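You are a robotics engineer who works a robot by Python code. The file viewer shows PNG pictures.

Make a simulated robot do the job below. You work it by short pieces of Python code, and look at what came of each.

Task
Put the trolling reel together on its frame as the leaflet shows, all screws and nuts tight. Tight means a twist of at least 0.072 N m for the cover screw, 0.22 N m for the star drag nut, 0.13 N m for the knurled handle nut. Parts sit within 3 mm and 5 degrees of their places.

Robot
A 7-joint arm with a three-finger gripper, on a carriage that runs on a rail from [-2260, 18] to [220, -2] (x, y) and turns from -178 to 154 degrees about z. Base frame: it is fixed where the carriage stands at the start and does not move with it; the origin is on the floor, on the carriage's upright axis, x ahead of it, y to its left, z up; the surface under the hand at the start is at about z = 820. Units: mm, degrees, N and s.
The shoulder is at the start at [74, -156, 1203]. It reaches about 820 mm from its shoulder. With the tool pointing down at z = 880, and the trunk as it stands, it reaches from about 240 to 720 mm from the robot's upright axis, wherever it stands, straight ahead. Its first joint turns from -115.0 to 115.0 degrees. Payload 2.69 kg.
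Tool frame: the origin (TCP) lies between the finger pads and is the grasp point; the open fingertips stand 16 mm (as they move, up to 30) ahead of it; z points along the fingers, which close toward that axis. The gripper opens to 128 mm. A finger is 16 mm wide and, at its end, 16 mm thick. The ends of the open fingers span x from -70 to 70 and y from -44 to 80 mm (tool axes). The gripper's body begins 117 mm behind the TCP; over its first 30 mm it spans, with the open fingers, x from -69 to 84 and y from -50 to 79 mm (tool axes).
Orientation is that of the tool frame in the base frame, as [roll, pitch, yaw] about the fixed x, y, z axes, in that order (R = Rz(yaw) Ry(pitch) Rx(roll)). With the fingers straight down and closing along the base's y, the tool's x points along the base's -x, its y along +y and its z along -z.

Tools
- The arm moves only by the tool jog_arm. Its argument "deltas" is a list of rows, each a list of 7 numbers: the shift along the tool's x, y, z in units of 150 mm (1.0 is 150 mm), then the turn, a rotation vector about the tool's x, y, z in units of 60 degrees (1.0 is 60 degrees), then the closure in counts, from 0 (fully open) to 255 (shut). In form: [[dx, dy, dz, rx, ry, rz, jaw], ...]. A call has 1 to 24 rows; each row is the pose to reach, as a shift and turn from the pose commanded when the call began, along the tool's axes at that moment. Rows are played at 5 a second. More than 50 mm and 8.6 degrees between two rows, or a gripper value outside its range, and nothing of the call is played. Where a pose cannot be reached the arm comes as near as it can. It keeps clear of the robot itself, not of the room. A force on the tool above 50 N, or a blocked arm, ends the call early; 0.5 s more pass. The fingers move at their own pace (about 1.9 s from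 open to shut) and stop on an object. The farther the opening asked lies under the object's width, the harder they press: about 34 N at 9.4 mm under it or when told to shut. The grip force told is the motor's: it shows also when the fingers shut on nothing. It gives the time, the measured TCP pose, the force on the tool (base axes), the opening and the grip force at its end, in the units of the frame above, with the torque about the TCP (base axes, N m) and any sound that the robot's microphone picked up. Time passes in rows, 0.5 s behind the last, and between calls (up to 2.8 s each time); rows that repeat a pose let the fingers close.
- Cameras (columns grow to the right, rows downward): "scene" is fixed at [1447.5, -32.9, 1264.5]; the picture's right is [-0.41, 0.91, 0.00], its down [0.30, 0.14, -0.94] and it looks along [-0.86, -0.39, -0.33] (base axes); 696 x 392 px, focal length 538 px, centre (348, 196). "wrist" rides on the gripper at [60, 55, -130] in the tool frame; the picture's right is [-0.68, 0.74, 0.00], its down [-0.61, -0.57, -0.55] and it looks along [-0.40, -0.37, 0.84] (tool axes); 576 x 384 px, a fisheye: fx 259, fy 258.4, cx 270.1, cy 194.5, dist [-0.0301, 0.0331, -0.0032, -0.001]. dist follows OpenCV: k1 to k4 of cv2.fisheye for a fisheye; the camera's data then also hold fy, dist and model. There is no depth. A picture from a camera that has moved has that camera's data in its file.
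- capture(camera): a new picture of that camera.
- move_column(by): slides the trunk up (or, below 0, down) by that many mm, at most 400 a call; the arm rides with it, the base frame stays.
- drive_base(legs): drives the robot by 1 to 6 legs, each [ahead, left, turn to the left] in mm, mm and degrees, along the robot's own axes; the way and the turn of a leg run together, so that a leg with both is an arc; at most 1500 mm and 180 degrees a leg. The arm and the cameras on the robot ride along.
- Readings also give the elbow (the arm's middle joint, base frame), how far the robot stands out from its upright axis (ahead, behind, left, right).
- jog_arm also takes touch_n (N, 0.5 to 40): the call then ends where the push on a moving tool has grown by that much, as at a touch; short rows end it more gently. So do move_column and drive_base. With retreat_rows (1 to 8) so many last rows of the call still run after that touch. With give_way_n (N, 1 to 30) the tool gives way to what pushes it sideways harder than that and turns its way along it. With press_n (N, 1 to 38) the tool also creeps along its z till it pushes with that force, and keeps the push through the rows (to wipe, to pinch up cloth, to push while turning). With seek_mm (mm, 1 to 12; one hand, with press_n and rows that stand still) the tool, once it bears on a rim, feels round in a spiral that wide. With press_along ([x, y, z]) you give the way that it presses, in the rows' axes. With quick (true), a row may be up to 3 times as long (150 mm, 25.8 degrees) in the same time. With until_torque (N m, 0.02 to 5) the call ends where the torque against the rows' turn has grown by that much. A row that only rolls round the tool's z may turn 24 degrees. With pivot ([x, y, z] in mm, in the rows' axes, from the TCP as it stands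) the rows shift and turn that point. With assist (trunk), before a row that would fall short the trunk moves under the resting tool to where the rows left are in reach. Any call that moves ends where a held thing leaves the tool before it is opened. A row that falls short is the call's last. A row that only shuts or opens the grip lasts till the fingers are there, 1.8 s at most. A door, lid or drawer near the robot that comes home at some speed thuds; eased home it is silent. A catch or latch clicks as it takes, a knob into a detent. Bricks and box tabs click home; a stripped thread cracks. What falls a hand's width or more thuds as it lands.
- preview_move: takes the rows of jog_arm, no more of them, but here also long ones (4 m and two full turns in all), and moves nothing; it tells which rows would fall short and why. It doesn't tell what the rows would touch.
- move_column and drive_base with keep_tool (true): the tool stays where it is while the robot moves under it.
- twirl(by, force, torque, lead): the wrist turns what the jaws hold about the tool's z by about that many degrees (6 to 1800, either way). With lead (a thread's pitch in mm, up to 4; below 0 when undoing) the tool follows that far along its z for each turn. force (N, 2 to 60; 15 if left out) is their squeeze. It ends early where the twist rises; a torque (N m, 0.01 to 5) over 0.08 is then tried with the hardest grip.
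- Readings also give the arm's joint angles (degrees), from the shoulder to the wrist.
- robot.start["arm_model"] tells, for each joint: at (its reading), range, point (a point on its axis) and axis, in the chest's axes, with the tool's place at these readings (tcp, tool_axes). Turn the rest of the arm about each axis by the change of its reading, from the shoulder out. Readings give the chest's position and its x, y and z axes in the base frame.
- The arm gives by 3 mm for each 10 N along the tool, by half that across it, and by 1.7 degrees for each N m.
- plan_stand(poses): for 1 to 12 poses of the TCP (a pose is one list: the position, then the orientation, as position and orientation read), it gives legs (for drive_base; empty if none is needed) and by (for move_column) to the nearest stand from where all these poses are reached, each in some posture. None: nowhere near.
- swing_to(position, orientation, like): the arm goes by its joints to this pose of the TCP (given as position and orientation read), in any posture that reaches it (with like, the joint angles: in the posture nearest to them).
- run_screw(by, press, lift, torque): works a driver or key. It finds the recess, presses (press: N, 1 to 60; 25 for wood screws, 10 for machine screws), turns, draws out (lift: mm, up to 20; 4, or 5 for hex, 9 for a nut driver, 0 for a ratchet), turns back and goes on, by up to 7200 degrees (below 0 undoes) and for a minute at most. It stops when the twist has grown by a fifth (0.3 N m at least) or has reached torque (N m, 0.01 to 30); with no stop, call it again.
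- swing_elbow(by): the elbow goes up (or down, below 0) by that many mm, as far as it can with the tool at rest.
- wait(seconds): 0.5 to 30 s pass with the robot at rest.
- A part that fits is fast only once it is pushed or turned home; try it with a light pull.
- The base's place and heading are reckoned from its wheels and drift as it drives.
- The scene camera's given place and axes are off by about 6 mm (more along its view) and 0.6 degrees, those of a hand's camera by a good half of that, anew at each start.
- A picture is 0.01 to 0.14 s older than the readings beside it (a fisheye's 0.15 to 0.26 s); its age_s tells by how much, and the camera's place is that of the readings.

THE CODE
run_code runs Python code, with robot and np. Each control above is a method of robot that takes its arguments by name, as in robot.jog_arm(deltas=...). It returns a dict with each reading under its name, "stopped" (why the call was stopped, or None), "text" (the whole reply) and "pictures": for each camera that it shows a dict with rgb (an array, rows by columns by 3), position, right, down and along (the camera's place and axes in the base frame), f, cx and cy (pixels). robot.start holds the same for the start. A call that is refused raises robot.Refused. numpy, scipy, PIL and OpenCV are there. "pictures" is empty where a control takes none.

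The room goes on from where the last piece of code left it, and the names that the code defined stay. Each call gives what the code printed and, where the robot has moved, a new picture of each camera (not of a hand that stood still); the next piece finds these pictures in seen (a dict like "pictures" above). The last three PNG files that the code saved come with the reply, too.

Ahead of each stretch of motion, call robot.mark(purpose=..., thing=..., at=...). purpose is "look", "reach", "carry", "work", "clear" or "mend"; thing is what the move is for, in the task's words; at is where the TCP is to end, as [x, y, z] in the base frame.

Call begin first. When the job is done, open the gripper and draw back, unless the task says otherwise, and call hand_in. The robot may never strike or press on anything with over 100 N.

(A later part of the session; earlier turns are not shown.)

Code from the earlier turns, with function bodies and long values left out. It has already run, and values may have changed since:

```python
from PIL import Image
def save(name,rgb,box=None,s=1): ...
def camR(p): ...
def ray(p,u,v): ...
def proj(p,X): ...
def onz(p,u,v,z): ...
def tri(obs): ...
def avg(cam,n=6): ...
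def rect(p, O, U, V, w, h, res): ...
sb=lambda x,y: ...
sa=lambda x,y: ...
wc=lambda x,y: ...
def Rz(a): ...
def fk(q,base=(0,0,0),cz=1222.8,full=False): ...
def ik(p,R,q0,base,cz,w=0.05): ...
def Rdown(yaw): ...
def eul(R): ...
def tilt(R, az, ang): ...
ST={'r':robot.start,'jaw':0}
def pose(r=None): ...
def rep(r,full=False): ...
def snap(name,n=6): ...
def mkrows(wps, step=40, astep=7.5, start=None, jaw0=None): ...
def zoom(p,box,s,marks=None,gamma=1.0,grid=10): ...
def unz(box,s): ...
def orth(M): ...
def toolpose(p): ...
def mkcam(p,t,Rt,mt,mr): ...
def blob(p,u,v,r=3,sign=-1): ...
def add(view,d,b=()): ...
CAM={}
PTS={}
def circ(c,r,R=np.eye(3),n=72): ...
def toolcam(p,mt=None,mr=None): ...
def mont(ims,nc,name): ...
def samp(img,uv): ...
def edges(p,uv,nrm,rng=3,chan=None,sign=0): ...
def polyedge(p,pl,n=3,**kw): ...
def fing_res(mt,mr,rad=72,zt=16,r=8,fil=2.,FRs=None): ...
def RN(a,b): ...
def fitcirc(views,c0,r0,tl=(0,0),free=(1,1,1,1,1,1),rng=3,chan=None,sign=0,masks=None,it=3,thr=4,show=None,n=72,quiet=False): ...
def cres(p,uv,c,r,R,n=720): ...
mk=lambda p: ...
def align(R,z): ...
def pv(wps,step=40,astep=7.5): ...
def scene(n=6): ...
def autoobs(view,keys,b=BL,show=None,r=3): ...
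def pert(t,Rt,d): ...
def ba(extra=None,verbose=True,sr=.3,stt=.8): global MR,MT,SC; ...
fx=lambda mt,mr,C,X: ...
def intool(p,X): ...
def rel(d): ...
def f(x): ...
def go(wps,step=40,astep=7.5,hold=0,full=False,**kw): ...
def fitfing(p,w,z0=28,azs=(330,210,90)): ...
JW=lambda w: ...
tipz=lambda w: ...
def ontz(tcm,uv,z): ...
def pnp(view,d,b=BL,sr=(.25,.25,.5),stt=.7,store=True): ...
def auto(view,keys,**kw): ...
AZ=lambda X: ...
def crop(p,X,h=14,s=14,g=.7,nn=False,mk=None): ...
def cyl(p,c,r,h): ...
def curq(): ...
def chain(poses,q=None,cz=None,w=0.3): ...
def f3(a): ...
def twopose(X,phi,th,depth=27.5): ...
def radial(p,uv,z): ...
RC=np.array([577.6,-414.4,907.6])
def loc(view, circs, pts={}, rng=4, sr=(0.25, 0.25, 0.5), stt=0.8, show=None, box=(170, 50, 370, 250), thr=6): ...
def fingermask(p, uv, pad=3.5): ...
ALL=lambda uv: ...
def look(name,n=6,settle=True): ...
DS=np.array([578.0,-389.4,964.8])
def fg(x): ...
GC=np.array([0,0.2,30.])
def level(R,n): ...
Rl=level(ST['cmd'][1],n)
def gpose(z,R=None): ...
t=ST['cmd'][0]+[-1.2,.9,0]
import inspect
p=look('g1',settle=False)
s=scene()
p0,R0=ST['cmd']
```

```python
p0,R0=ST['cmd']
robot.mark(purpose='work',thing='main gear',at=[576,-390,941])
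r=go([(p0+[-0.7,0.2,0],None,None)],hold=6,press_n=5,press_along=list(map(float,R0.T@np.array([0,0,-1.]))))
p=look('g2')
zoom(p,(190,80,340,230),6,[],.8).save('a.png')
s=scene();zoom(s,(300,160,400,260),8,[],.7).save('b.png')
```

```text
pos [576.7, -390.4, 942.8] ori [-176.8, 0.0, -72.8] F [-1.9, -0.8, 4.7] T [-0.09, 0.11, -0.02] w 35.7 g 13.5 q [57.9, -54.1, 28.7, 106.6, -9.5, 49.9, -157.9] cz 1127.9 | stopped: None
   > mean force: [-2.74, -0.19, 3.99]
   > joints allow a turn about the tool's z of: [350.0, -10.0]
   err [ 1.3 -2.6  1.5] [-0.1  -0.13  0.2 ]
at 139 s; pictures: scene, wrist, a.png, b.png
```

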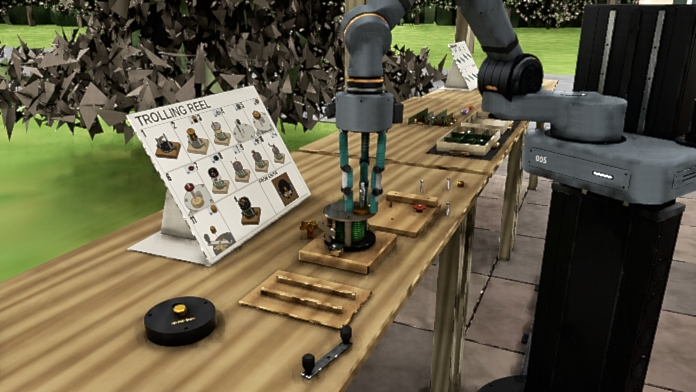

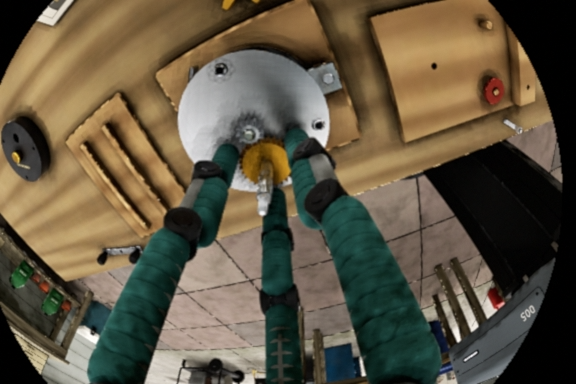

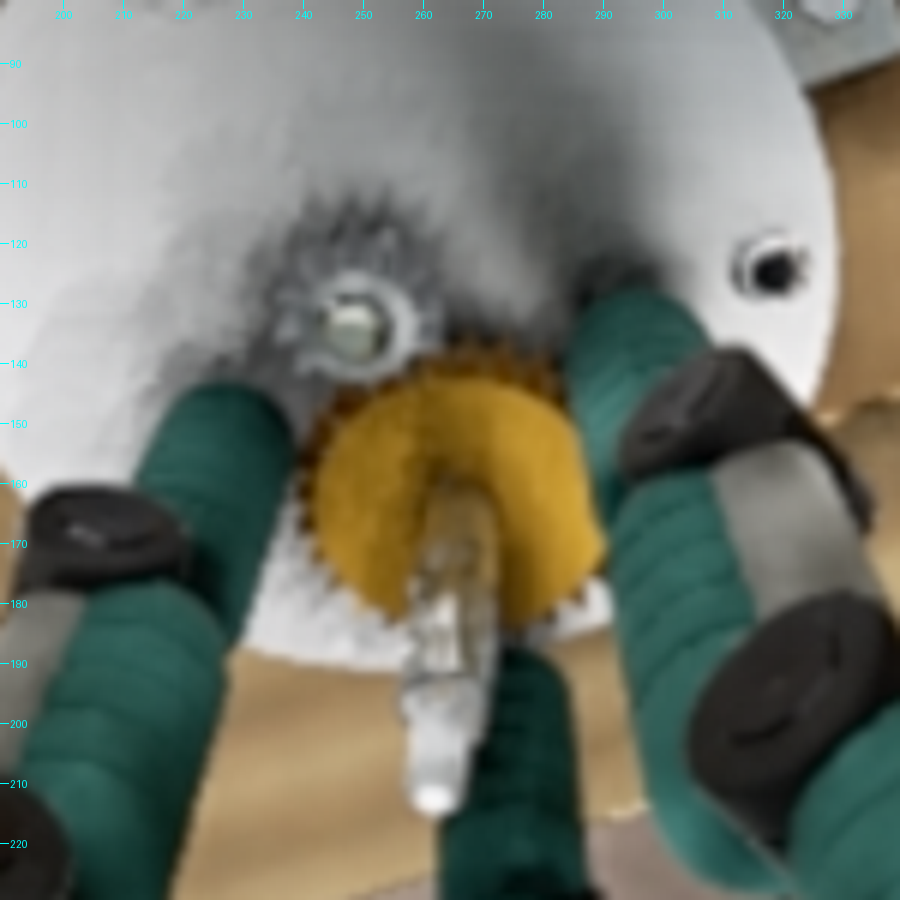

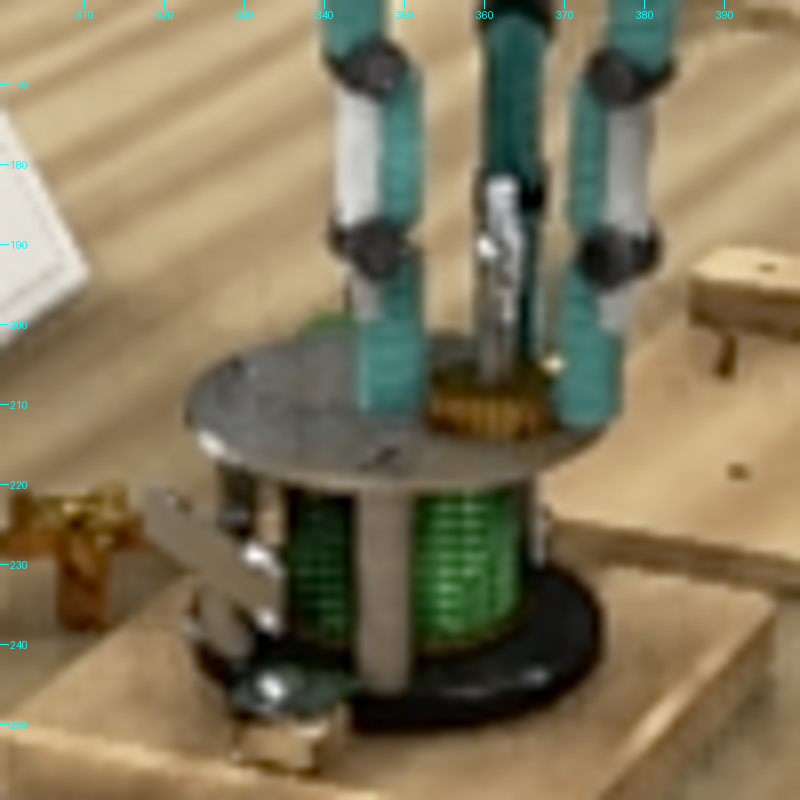

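```python
W0=np.array([338.8,-348.0,842])
ims=[]
for k in list(CAM.keys()):
    q=CAM[k]
    try:
        uv=proj(q,W0)
    except Exception as e: continue
    d=np.linalg.norm(np.array(q['position'])-W0)
    if 20<uv[0]<556 and 20<uv[1]<364: print(k,uv.round(0),round(d),end=' | ')
s=scene();uv=proj(s,W0);print(uv)
zoom(s,(int(uv[0])-25,int(uv[1])-25,int(uv[0])+25,int(uv[1])+25),14,[uv],.8).save('a.png')
```

```text
scene [419. 207.] 1219 | start [357.  76.] 477 | v4 [179.  31.] 273 | v5 [170.  30.] 247 | v10 [217. 343.] 540 | v24 [323.  70.] 201 | v25 [301.  59.] 197 | v26 [309.  62.] 196 | v27 [246.  42.] 170 | v28 [230.  42.] 147 | v29 [288.  55.] 190 | v30 [237.  37.] 172 | v31 [226.  38.] 148 | v32 [226.  37.] 148 | v41 [448.  76.] 375 | v42 [468.  80.] 353 | v43 [472.  81.] 345 | g1 [472.  82.] 345 | g2 [493.  90.] 317 | [419.18 206.59]
at 139 s; pictures: a.png
```

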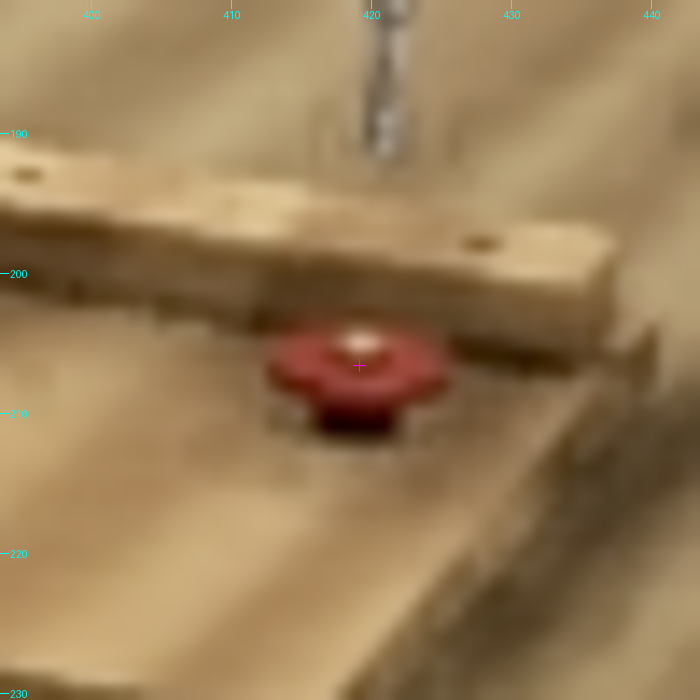

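```python
ims=[]
for k in ['v24','v27','v28','v31','v4','v5']:
    q=CAM[k];uv=proj(q,W0);h=30
    ims.append(zoom(q,(int(uv[0])-h,max(0,int(uv[1])-h),int(uv[0])+h,max(0,int(uv[1])-h)+2*h),7,[],.8))
mont(ims,3,'a.png')
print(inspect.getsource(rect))
import os;print([f for f in os.listdir('.') if f.endswith('png')])
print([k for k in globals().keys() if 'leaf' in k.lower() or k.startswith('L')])
```

```text
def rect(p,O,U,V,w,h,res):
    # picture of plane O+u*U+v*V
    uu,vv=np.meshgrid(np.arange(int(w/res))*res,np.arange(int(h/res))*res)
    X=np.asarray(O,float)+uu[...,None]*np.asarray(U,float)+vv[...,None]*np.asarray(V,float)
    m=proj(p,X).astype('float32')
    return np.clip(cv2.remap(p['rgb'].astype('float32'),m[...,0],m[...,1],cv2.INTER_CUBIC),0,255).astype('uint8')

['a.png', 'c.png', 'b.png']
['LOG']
at 139 s; pictures: a.png
```

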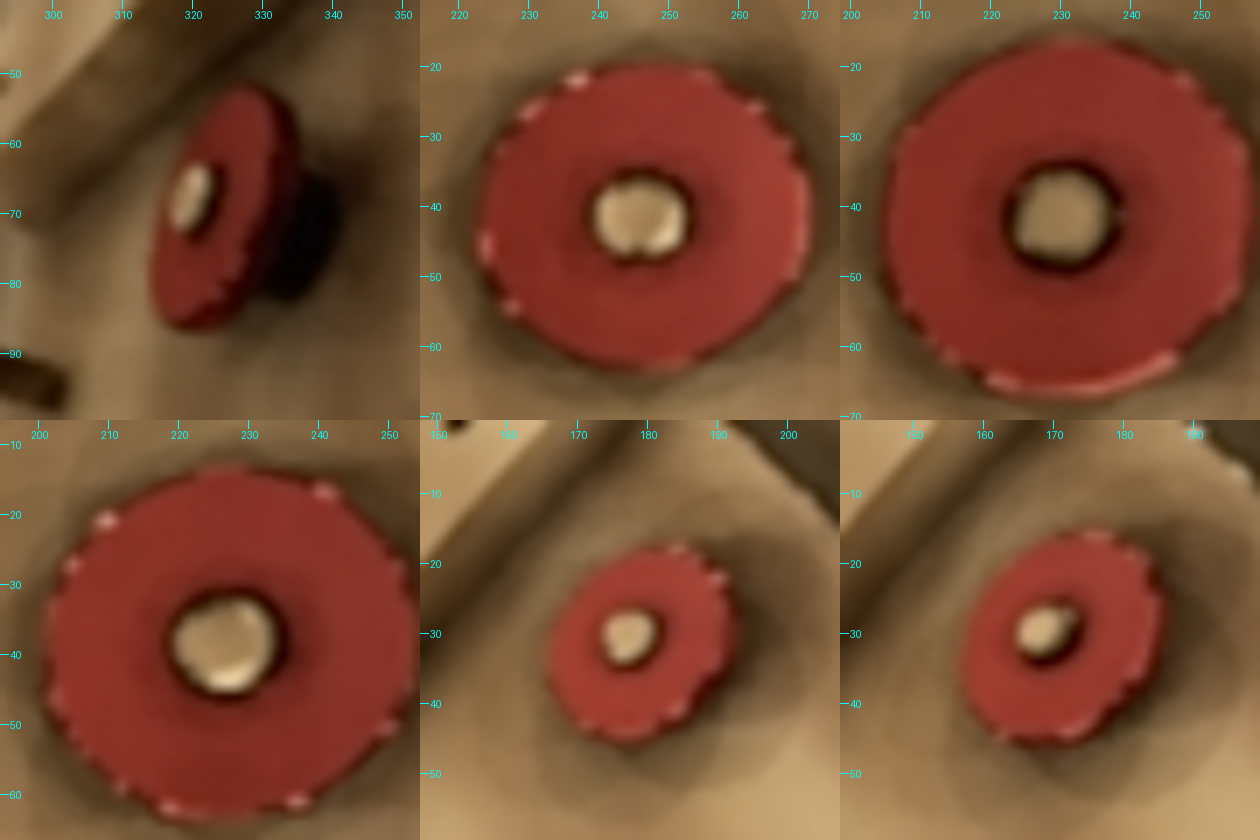

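```python
Lc=np.array([530,-700,955.])
for k in list(CAM.keys()):
    q=CAM[k]
    try: uv=proj(q,Lc)
    except Exception as e: continue
    d=np.linalg.norm(np.array(q['position'])-Lc)
    if 20<uv[0]<556 and 0<uv[1]<384: print(k,uv.round(0),round(d),end=' | ')
print(list(PTS.keys()))
```

```text
scene [235. 161.] 1168 | start [281. 277.] 544 | v2 [244. 317.] 381 | v3 [120. 319.] 438 | v4 [ 89. 362.] 406 | v5 [ 83. 380.] 402 | v6 [ 85. 267.] 381 | v7 [ 65. 302.] 357 | v8 [ 59. 312.] 352 | v9 [ 92. 298.] 372 | v10 [456. 339.] 385 | v11 [477. 383.] 371 | v12 [478. 382.] 374 | v24 [170. 221.] 525 | v25 [160. 217.] 526 | v26 [164. 219.] 525 | v27 [ 33. 345.] 414 | v28 [ 23. 358.] 416 | v29 [134. 224.] 512 | v30 [ 21. 336.] 416 | ['trayhole', 'blk1', 'blk2', 'peg', 'wpeg', 'star', 'framehole', 'plC', 'plY', 'plX', 'pA', 'pB', 'pC', 'stMM', 'stPP', 'lBR', 'lBL', 'tip', 'gear', 'trayc', 'spooltop', 'pinion', 'knob', 'plM', 'drvhole', 'shafttop', 'blk3', 'lTR', 'lTL', 'screwA', 'screwB', 'spindle']
at 139 s; pictures: none, as the robot has not moved
```

```python
for k in ['lBR','lBL','lTR','lTL']: print(k,PTS[k])
g=lambda k:np.array(PTS[k][0] if isinstance(PTS[k],tuple) else PTS[k],float)
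BL,BR,TL,TR=g('lBL'),g('lBR'),g('lTL'),g('lTR')
U=(BR-BL);w=np.linalg.norm(U);U/=w;V=(BL-TL);V-=U*(V@U);h=np.linalg.norm(V);V/=h;print(w,h)
for k,f in zip(['v2','v6','start'],['a.png','b.png','c.png']):
    Image.fromarray((255*(rect(CAM[k],TL,U,V,w,h,0.3)/255.)**.9).astype('uint8')).save(f)
```

```text
lBR [ 318.69 -633.5   824.84]
lBL [ 740.58 -618.33  823.46]
lTR [ 324.86 -782.23 1085.44]
lTL [ 745.43 -767.29 1085.91]
422.15999269587985 301.81890043942525
at 139 s; pictures: a.png, b.png, c.png
```

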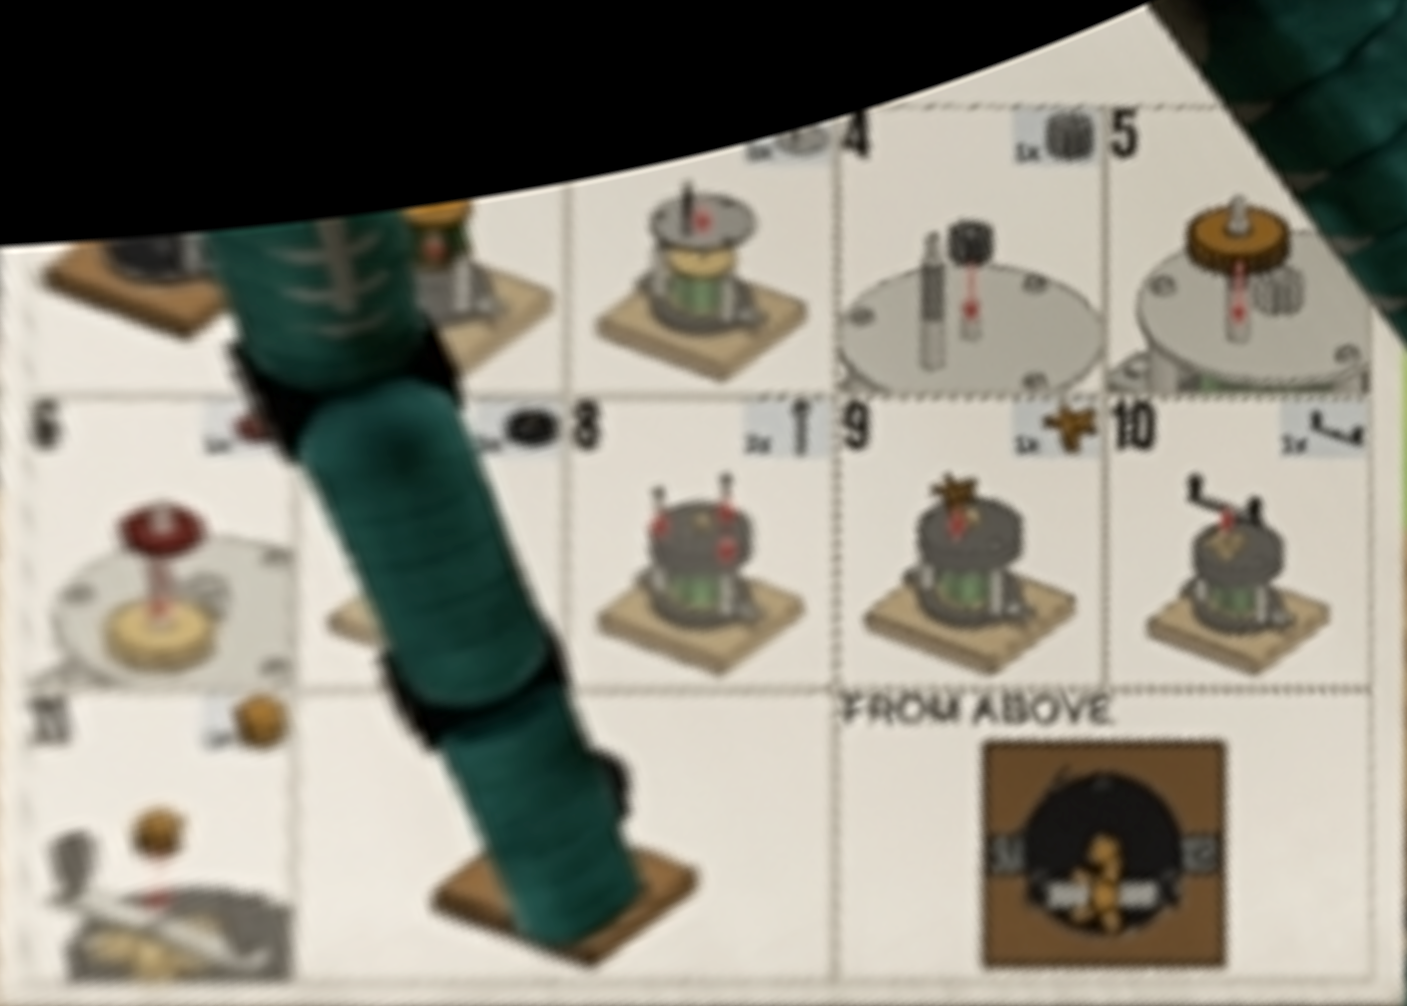

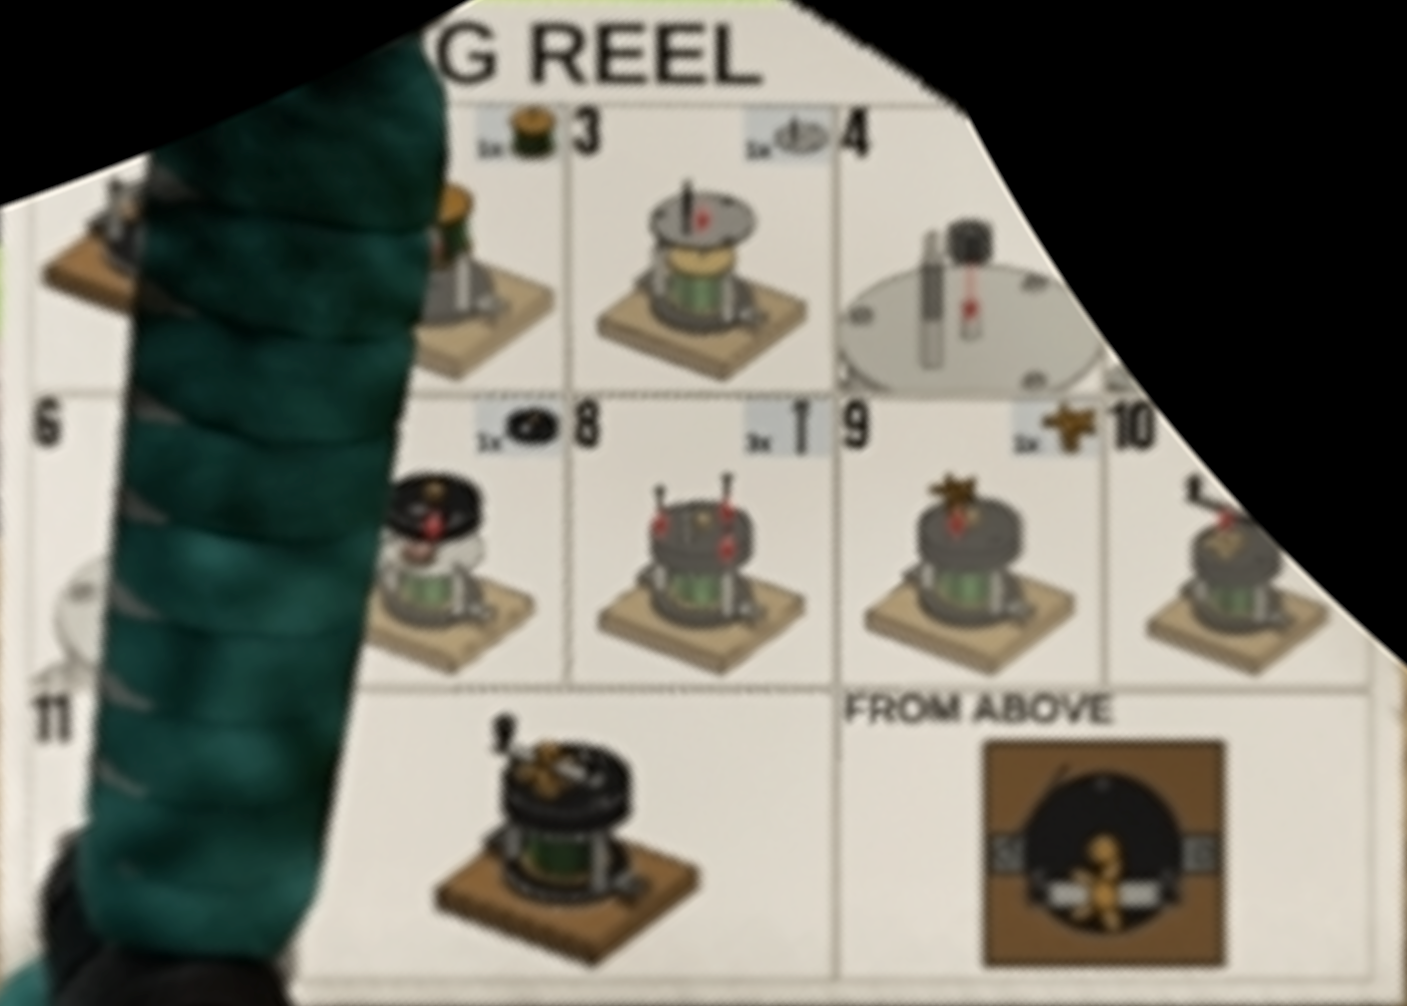

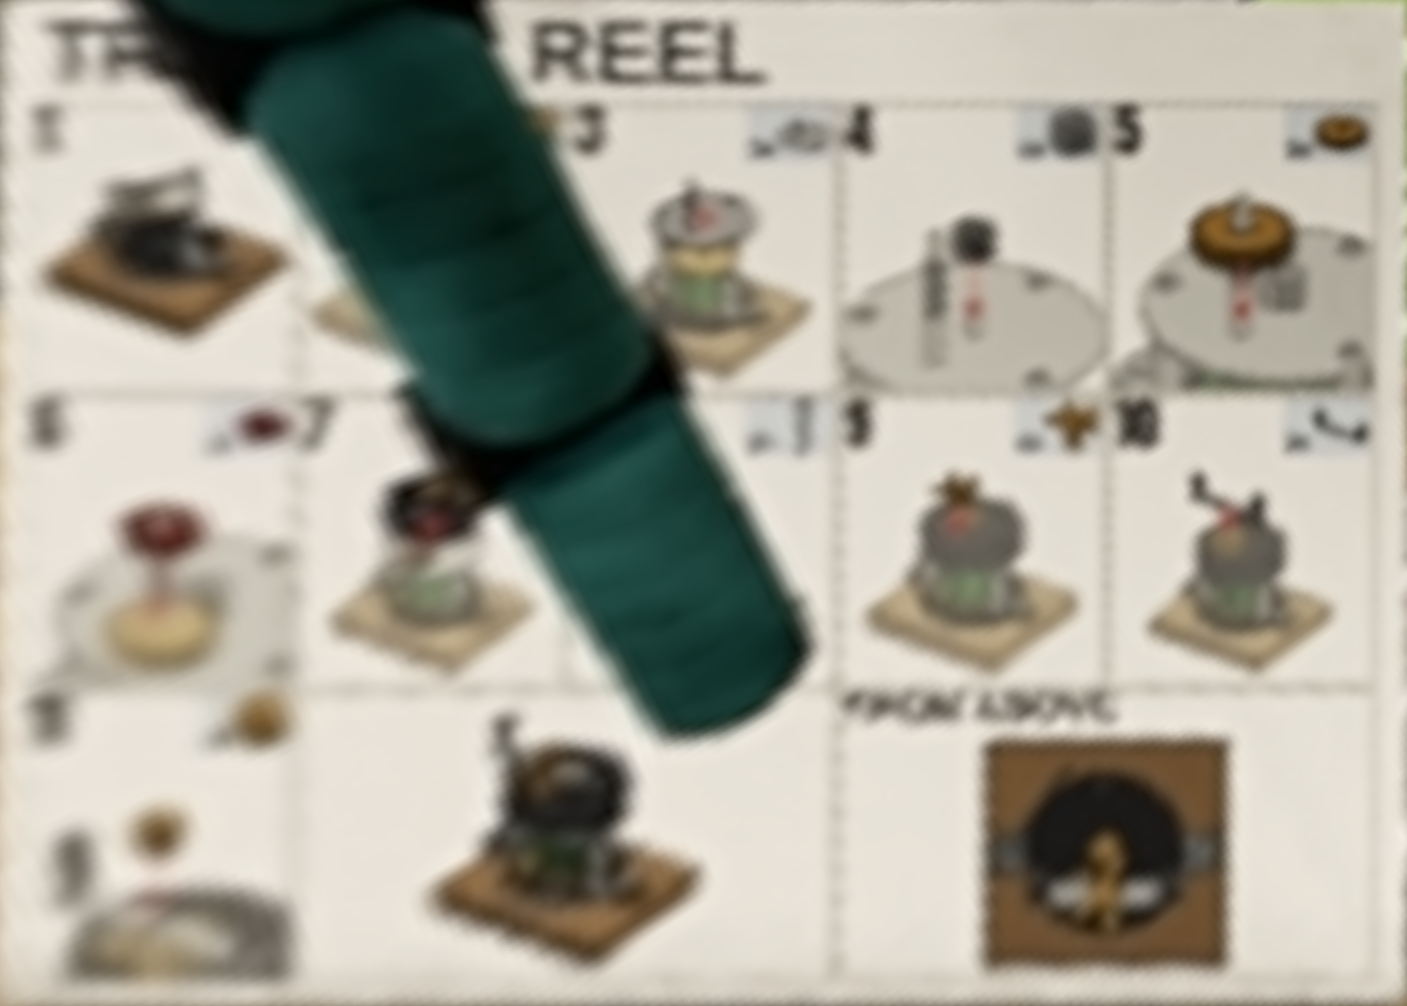

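```python
for vs in (['v27','v28','v31','v30'],['v27','v28','v31','v4','v5']):
    x=fitcirc([CAM[k] for k in vs],[338.8,-348,842],15,free=(1,1,1,1,0,0),rng=3)
q=CAM['v24']
zoom(q,(300,40,360,100),14,[proj(q,circ([338.8,-348,842],15,n=60)),proj(q,circ([338.8,-348,839],15,n=60)),proj(q,circ([338.8,-348,831],7,n=40)),proj(q,[338.8,-348,845])],.5).save('a.png')
am=robot.start['arm_model'];print(am)
```

```text
circle [ 339.25 -347.18  844.03   14.14    0.      0.  ] n 288 mad 0.56
circle [ 339.17 -347.4   842.68   14.29    0.      0.  ] n 360 mad 0.42
{'at': [84.9, -23.92, 21.48, 84.5, -25.77, 88.05, -86.75], 'range': [[-112.0, 112.0], [-135.0, 135.0], [-18.0, 155.0], [2.0, 147.0], [-164.0, 164.0], [-164.0, 164.0], [-172.0, 172.0]], 'point': [[60.0, 0.0, -100.0], [74.0, -156.4, -20.0], [74.0, -156.4, 0.0], [140.8, -276.9, 254.4], [180.3, -348.1, 267.6], [254.2, -481.3, 224.0], [254.2, -481.3, 154.0]], 'axis': [[0.0, 0.0, -1.0], [0.0, 0.0, -1.0], [0.8745, 0.4851, 0.0], [0.8745, 0.4851, 0.0], [0.4663, -0.8407, -0.2753], [0.8649, 0.0484, -0.4996], [0.0006, -0.0001, -1.0]], 'slides': [False, False, False, False, False, False, False], 'tcp': [254.4, -481.3, -56.0], 'tool_axes': [[-1.0, 0.0007, -0.0006], [0.0007, 1.0, -0.0001], [0.0006, -0.0001, -1.0]]}
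at 139 s; pictures: a.png
```

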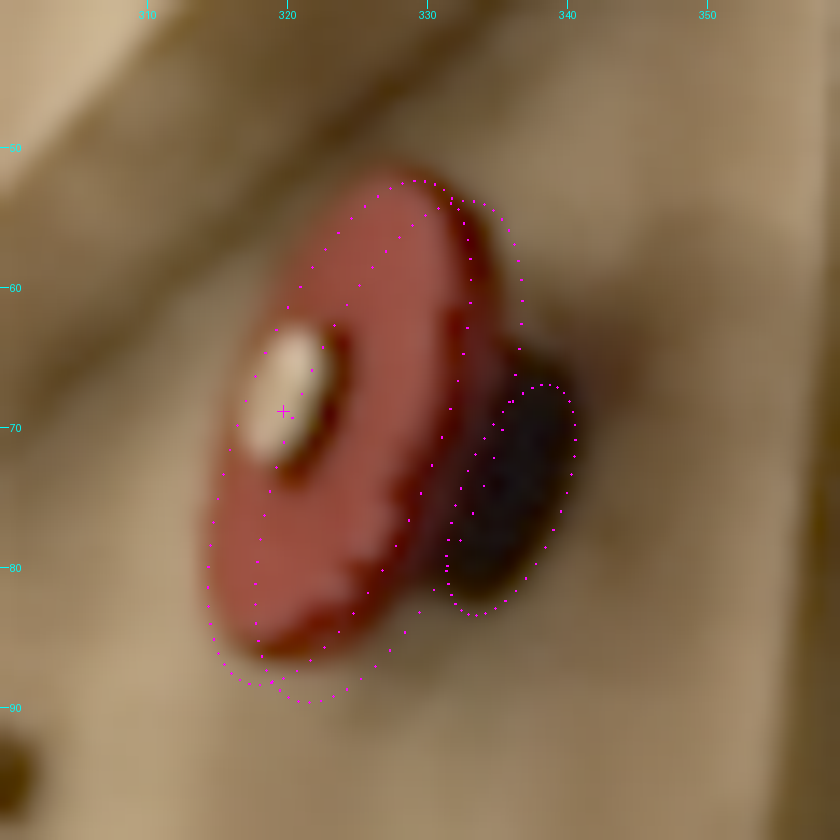

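```python
p0,R0=ST['cmd'];pr,_=pose()
pb=np.array([p0[0]+0.5,p0[1]-0.5,943.0])
robot.mark(purpose='clear',thing='main gear',at=[576,-389,1004])
r=go([(pb,None,JW(40.5))],hold=1)
WA=np.array([339.1,-347.5,842.5])
Rw=Rdown(240)
Rm=Rdown(268)
robot.mark(purpose='reach',thing='drag washer',at=[339,-347.5,895])
r=go([(pb+[0,0,20],None,JW(40.5),20),(pb+[-2,0,64],Rdown(284),JW(44),44),([470,-370,985],Rm,JW(44),45),([355,-350,925],Rdown(245),JW(44),45),([WA[0],WA[1],895],Rw,JW(44),20)])
p=look('w1')
zoom(p,(200,80,340,220),6,[proj(p,circ(WA,14.3,n=60))],.8).save('a.png')
```

```text
pos [578.2, -389.5, 941.4] ori [-176.9, 0.5, -72.9] F [-0.7, 0.3, 0.0] T [0.0, -0.01, 0.01] w 41.0 g 0.0 q [57.7, -53.7, 28.9, 106.0, -9.4, 50.8, -158.5] cz 1126.8 | stopped: None
   > joints allow a turn about the tool's z of: [350.0, -10.0]
   err [ 2.3 -1.2 -1.6] [0.35 0.11 0.1 ]
pos [340.7, -350.4, 893.0] ori [-180.0, 0.5, -120.0] F [1.1, 0.5, 0.5] T [-0.01, 0.01, 0.03] w 44.6 g 0.0 q [89.3, -70.1, 20.3, 141.3, -4.4, 21.5, -116.8] cz 1126.0 | stopped: None
   > joints allow a turn about the tool's z of: [290.0, -50.0]
   err [ 1.6 -2.9 -2. ] [ 0.43 -0.25  0.  ]
at 143 s; pictures: scene, wrist, a.png
```

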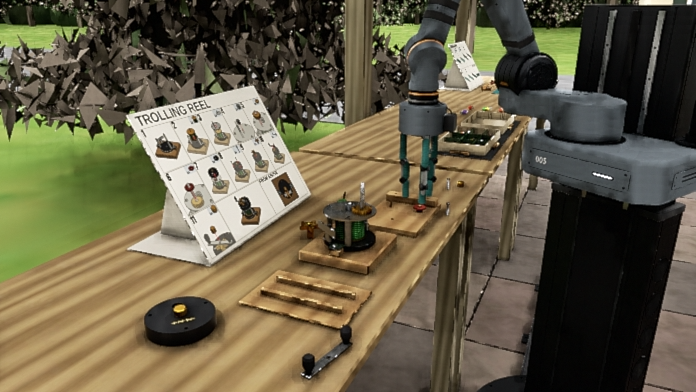

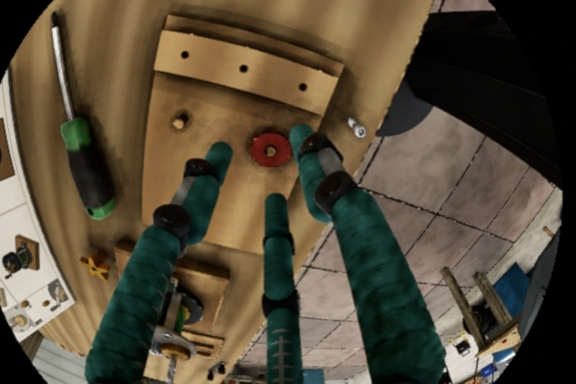

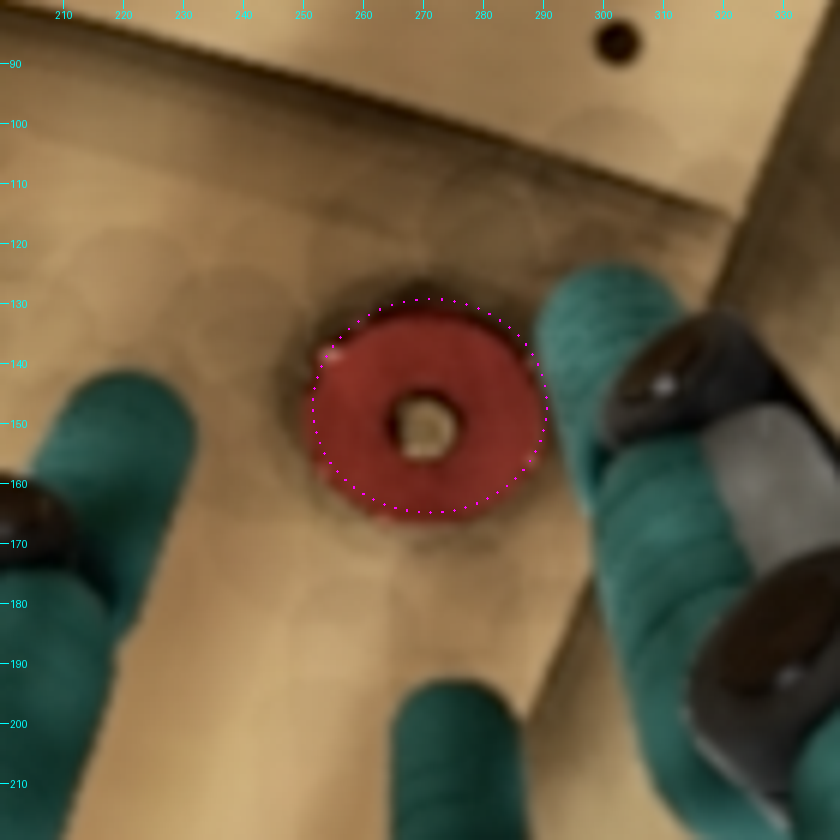

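```python
p=CAM['w1']
x=fitcirc([p],WA,14.3,free=(1,1,0,1,0,0),rng=3.5,chan=(1,-1,0),sign=-1,masks=[lambda q,a:~fingermask(p,q)])
print(p['t'],intool(p,x[:3]),x[:3]-p['t'],ST['cmd'][0])
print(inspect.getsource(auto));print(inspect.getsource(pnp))
q=auto('w1',['blk1','blk2','blk3','peg','wpeg'])
```

```text
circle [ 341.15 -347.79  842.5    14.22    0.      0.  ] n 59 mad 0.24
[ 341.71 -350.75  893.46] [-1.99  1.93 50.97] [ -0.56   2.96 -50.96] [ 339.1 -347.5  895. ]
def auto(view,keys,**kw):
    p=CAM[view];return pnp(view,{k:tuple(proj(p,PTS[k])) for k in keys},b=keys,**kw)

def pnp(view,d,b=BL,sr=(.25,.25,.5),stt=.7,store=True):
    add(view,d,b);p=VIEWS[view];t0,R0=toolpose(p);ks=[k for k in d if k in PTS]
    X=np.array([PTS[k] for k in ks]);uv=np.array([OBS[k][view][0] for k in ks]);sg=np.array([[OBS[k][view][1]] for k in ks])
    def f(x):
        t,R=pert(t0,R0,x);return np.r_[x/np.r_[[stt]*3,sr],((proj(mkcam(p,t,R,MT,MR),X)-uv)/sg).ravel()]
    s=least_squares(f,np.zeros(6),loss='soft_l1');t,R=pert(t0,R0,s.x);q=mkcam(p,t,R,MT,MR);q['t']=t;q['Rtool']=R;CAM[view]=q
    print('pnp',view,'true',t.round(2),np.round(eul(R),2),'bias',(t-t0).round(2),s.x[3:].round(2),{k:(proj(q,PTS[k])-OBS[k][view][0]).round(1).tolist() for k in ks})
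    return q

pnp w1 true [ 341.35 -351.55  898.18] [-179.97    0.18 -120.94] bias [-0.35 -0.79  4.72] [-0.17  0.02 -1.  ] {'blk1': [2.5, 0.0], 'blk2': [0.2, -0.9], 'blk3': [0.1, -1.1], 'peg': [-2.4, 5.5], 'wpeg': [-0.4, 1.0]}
at 143 s; pictures: none, as the robot has not moved
```

```python
robot.mark(purpose='reach',thing='drag washer',at=[339.7,-346,866.5])
r=go([([339.5,-345.8,880],None,JW(42),15),([339.5,-345.8,866.8],None,JW(40),14)],touch_n=4)
p=look('w2')
x=fitcirc([p],[341,-347.8,842.5],14.25,free=(1,1,1,0,0,0),rng=4,chan=(1,-1,0),sign=-1,masks=[lambda q,a:~fingermask(p,q)],show='a.png')
print(p['t'],intool(p,x[:3]),x[:3]-p['t'],ST['cmd'][0])
```

```text
pos [340.5, -350.7, 863.8] ori [180.0, 0.2, -119.8] F [-0.3, -0.7, -0.1] T [-0.04, -0.03, 0.01] w 40.4 g 0.1 q [91.2, -72.5, 26.8, 141.2, -2.4, 14.0, -114.4] cz 1124.6 | stopped: None
   > joints allow a turn about the tool's z of: [290.0, -60.0]
   err [ 1.  -4.9 -3. ] [ 0.17 -0.1   0.2 ]
circle [ 339.8  -347.35  842.64   14.25    0.      0.  ] n 42 mad 0.29
[ 340.64 -350.63  864.22] [-2.35  2.37 21.59] [ -0.83   3.28 -21.59] [ 339.5 -345.8  866.8]
at 145 s; pictures: scene, wrist, a.png
```

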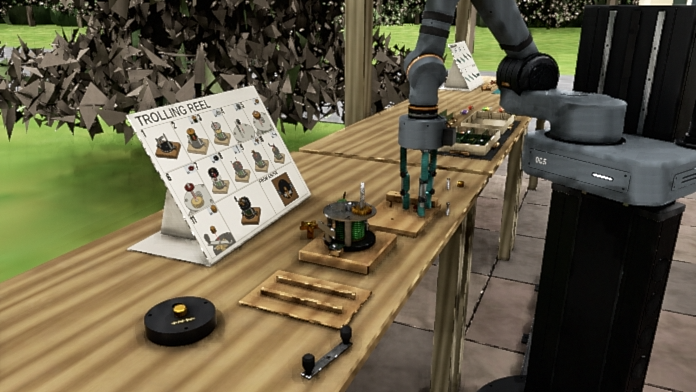

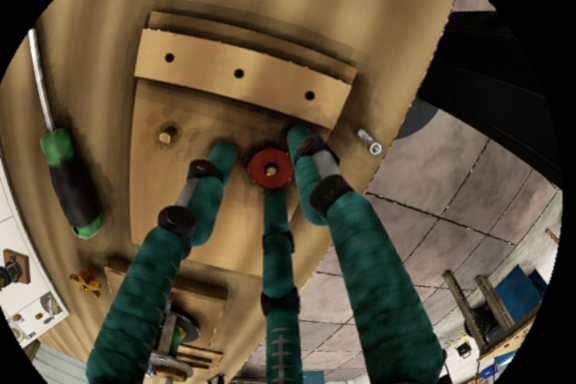

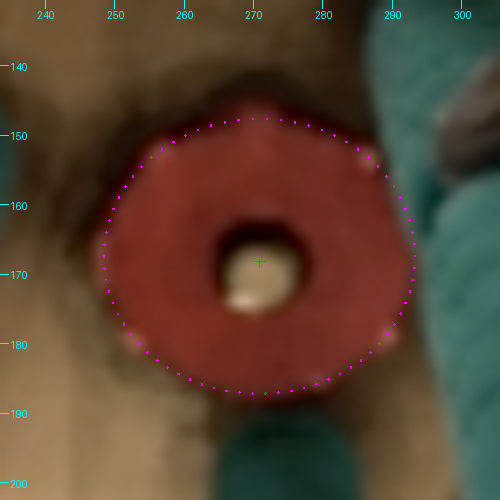

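```python
ST['cmd']=(np.array([340.6,-350.4,864.4]),ST['cmd'][1])
r=go([([339.8,-347.2,866.8],None,JW(36))],hold=1)
p=look('w3')
x=fitcirc([p],[339.8,-347.4,842.5],14.25,free=(1,1,1,0,0,0),rng=4,chan=(1,-1,0),sign=-1,masks=[lambda q,a:~fingermask(p,q)])
print(p['t'],intool(p,x[:3]),x[:3]-p['t'],ST['cmd'][0])
```

```text
pos [340.7, -348.6, 868.0] ori [-179.9, 0.2, -119.8] F [-0.3, 0.4, 0.2] T [0.0, -0.02, 0.0] w 37.1 g 0.3 q [91.1, -73.0, 25.9, 141.9, -2.6, 14.1, -113.8] cz 1124.6 | stopped: None
   > joints allow a turn about the tool's z of: [290.0, -60.0]
   err [ 0.9 -1.4  1.2] [ 0.12 -0.19  0.2 ]
circle [ 339.93 -348.97  844.23   14.25    0.      0.  ] n 47 mad 0.11
[ 341.08 -348.75  867.92] [ 0.84  0.9  23.7 ] [ -1.14  -0.22 -23.7 ] [ 339.8 -347.2  866.8]
at 146 s; pictures: scene, wrist
```

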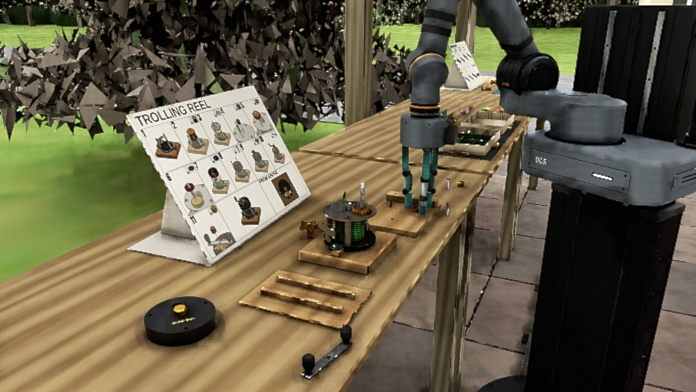

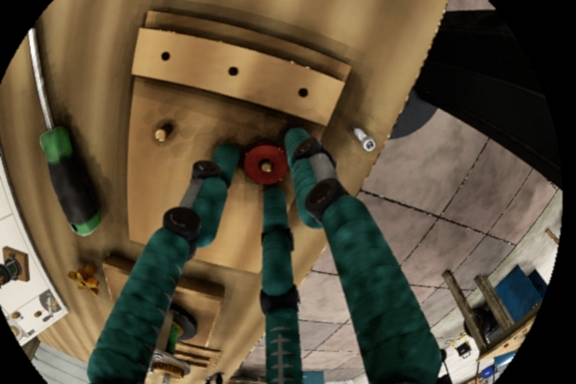

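```python
r=go([(ST['cmd'][0]+[-0.6,0,0],None,JW(24))],hold=2)
p=look('w4');print(ST['r']['text'])
x=fitcirc([p],[339.8,-348.4,843],14.25,free=(1,1,1,0,0,0),rng=4,chan=(1,-1,0),sign=-1,masks=[lambda q,a:~fingermask(p,q)],show='a.png')
print(p['t'],intool(p,x[:3]))
```

```text
pos [341.4, -345.9, 867.6] ori [-179.9, 0.2, -119.8] F [0.9, -1.5, -0.3] T [-0.03, -0.01, -0.02] w 30.0 g 15.3 q [91.1, -73.1, 25.6, 142.2, -2.6, 14.1, -113.7] cz 1124.6 | stopped: None
   > mean force: [0.23, -0.92, -0.21]
   > joints allow a turn about the tool's z of: [290.0, -60.0]
   err [2.2 1.3 0.8] [ 0.12 -0.19  0.2 ]
time_s: 147.9
position: [341.4, -345.9, 867.6]
orientation: [-179.9, 0.2, -119.8]
wrist_force: [-0.1, -1.1, -0.6]
mean force: [0.3, -1.03, -0.2]
torque: [0.01, -0.03, 0.01]
gripper_width: 30.0
grasp_force: 15.4
joint angles: [91.1, -73.1, 25.6, 142.2, -2.6, 14.1, -113.8]
elbow: [283.5, -283.0, 1369.7]
trunk travel left (down, up): [-744.0, 246.0]
robot x, y, heading: [216.2, -1.2, -31.2]
stands out: [338.0, 2372.0, 232.0, 1476.0]
chest position: [215.4, -3.4, 1124.6]
chest axes: [[0.8559, -0.5171, -0.0001], [0.5171, 0.8559, 0.0001], [0.0, -0.0001, 1.0]]
circle [ 341.03 -347.14  843.31   14.25    0.      0.  ] n 26 mad 0.21
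[ 341.04 -346.5   868.47] [ 0.65 -0.29 25.16]
at 148 s; pictures: scene, wrist, a.png
```

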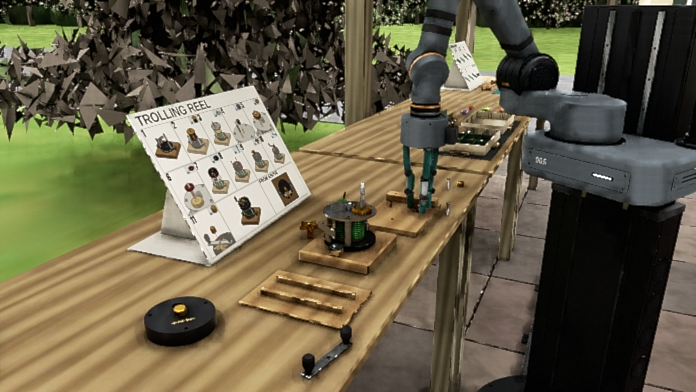

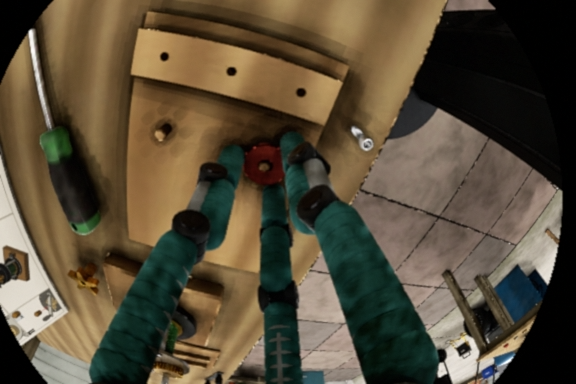

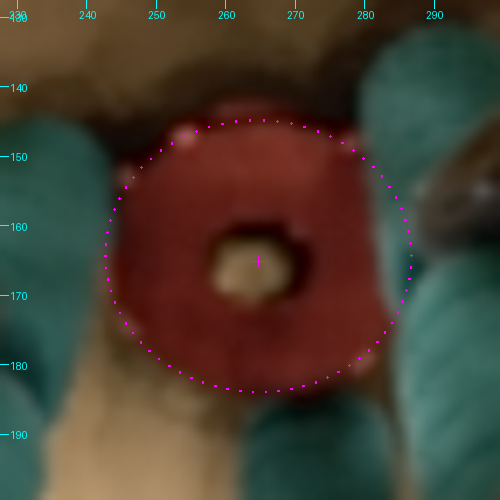

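```python
robot.mark(purpose='carry',thing='drag washer',at=[578,-389.4,1010])
p0=ST['cmd'][0]
r=go([(p0+[0,0,8],None,None,4),(p0+[0,0,24],None,None,16),([370,-352,950],Rdown(247),None,45),([470,-372,1008],Rdown(265),None,45),([560,-386.5,1016],Rdown(281),None,45),([577.5,-389,1011],Rdown(284),None,20)])
p=look('w5')
s=scene();zoom(s,(330,140,400,230),8,[],.7).save('b.png')
zoom(p,(190,80,340,230),6,[proj(p,DS)],.8).save('a.png')
```

```text
pos [578.5, -387.2, 1013.1] ori [-180.0, -0.2, -75.8] F [0.1, -0.5, -0.4] T [-0.01, 0.0, -0.01] w 30.0 g 15.1 q [58.5, -57.2, 23.5, 95.2, -20.1, 72.1, -156.4] cz 1124.6 | stopped: None
   > joints allow a turn about the tool's z of: [330.0, -10.0]
   err [1.  1.8 2.1] [-0.19 -0.05  0.2 ]
at 151 s; pictures: scene, wrist, b.png, a.png
```

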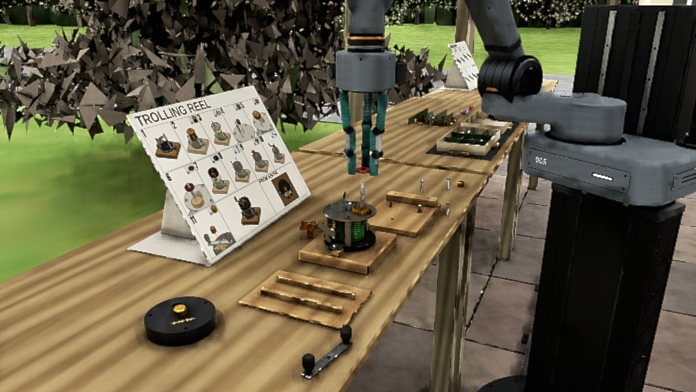

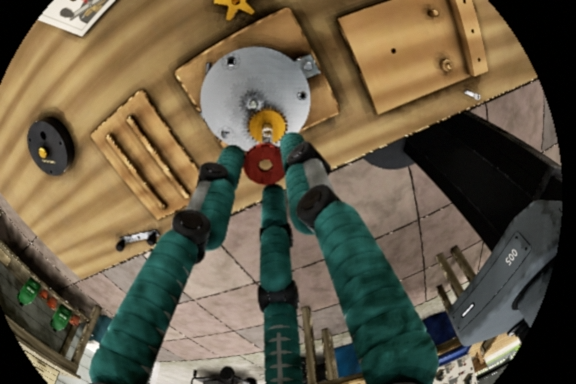

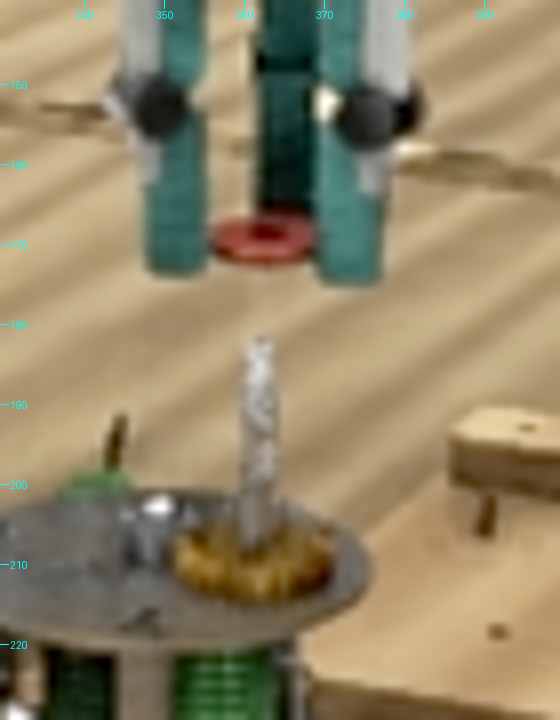

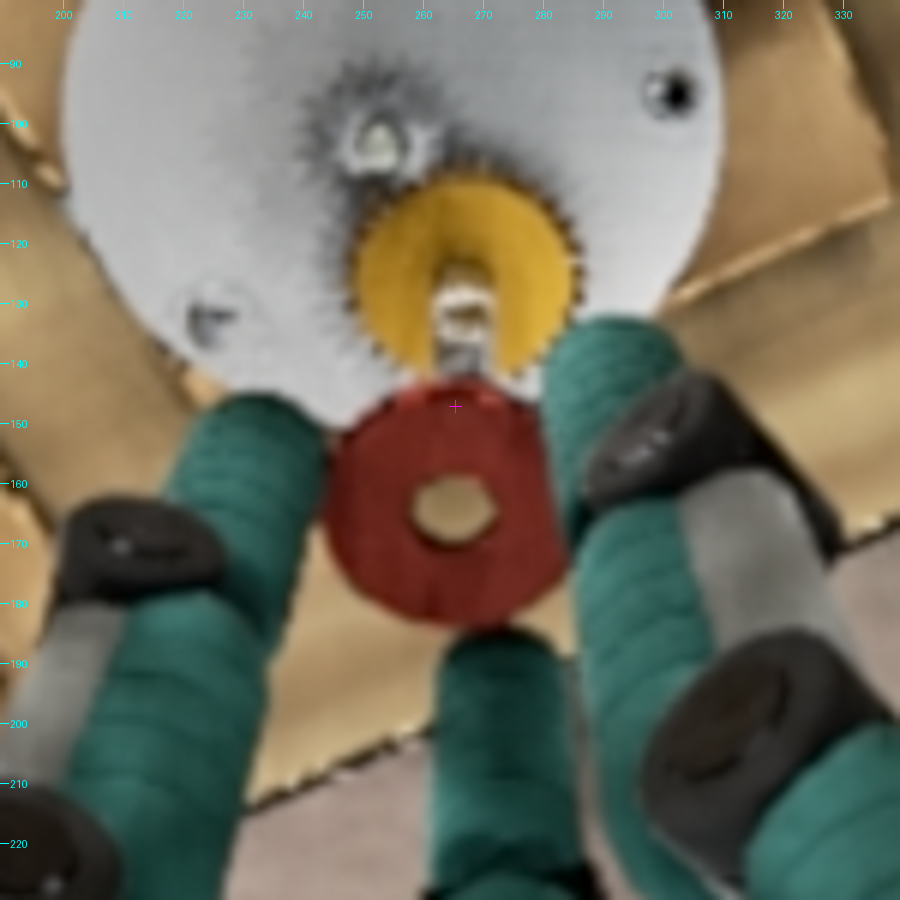

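```python
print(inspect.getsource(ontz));print(ALL)
q=loc('w5',[(RC,50.1,ALL)],{})
for z in (25,26,27): print(ontz(q,(265,164.3),z))
print('shaft top in tool',intool(q,DS),'base diff',DS-q['t'])
s=scene()
print(proj(s,DS),proj(s,q['t']+q['Rtool']@[0,0,26.5]),proj(s,q['t']+q['Rtool']@[0,0,30.2]))
```

```text
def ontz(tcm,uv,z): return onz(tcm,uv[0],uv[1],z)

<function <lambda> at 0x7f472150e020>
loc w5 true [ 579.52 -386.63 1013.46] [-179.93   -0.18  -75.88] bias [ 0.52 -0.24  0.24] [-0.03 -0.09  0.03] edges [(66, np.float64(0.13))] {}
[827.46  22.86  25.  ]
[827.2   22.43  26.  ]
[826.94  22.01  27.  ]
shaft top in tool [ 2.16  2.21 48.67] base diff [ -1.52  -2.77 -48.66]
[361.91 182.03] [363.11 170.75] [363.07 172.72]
at 151 s; pictures: none, as the robot has not moved
```

```python
ST['cmd']=(q['t'].copy(),ST['cmd'][1])
T=np.array([577.8,-389.0])
r=go([([*T,1000],None,None,14),([*T,985.5],None,None,5)],touch_n=3)
p=look('w6');q=loc('w6',[(RC,50.1,ALL)],{})
print('shaft top in tool',intool(q,DS),'base diff',DS-q['t'])
zoom(q,(230,130,300,200),12,[proj(q,DS)],.8).save('a.png')
```

```text
pos [577.7, -388.7, 986.4] ori [-180.0, -0.2, -75.9] F [-0.1, 0.6, 0.0] T [-0.01, -0.01, -0.02] w 30.0 g 15.0 q [59.7, -58.4, 26.1, 97.9, -17.9, 65.5, -154.2] cz 1124.6 | stopped: None
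   > joints allow a turn about the tool's z of: [330.0, -10.0]
   err [-0.1  0.3  0.9] [-0.19 -0.05  0.1 ]
loc w6 true [ 578.4  -388.4   985.84] [179.97  -0.07 -75.93] bias [-0.1   0.12 -0.15] [0.03 0.03 0.  ] edges [(64, np.float64(0.1))] {}
shaft top in tool [ 0.85  0.62 21.04] base diff [ -0.4   -1.   -21.04]
at 153 s; pictures: scene, wrist, a.png
```

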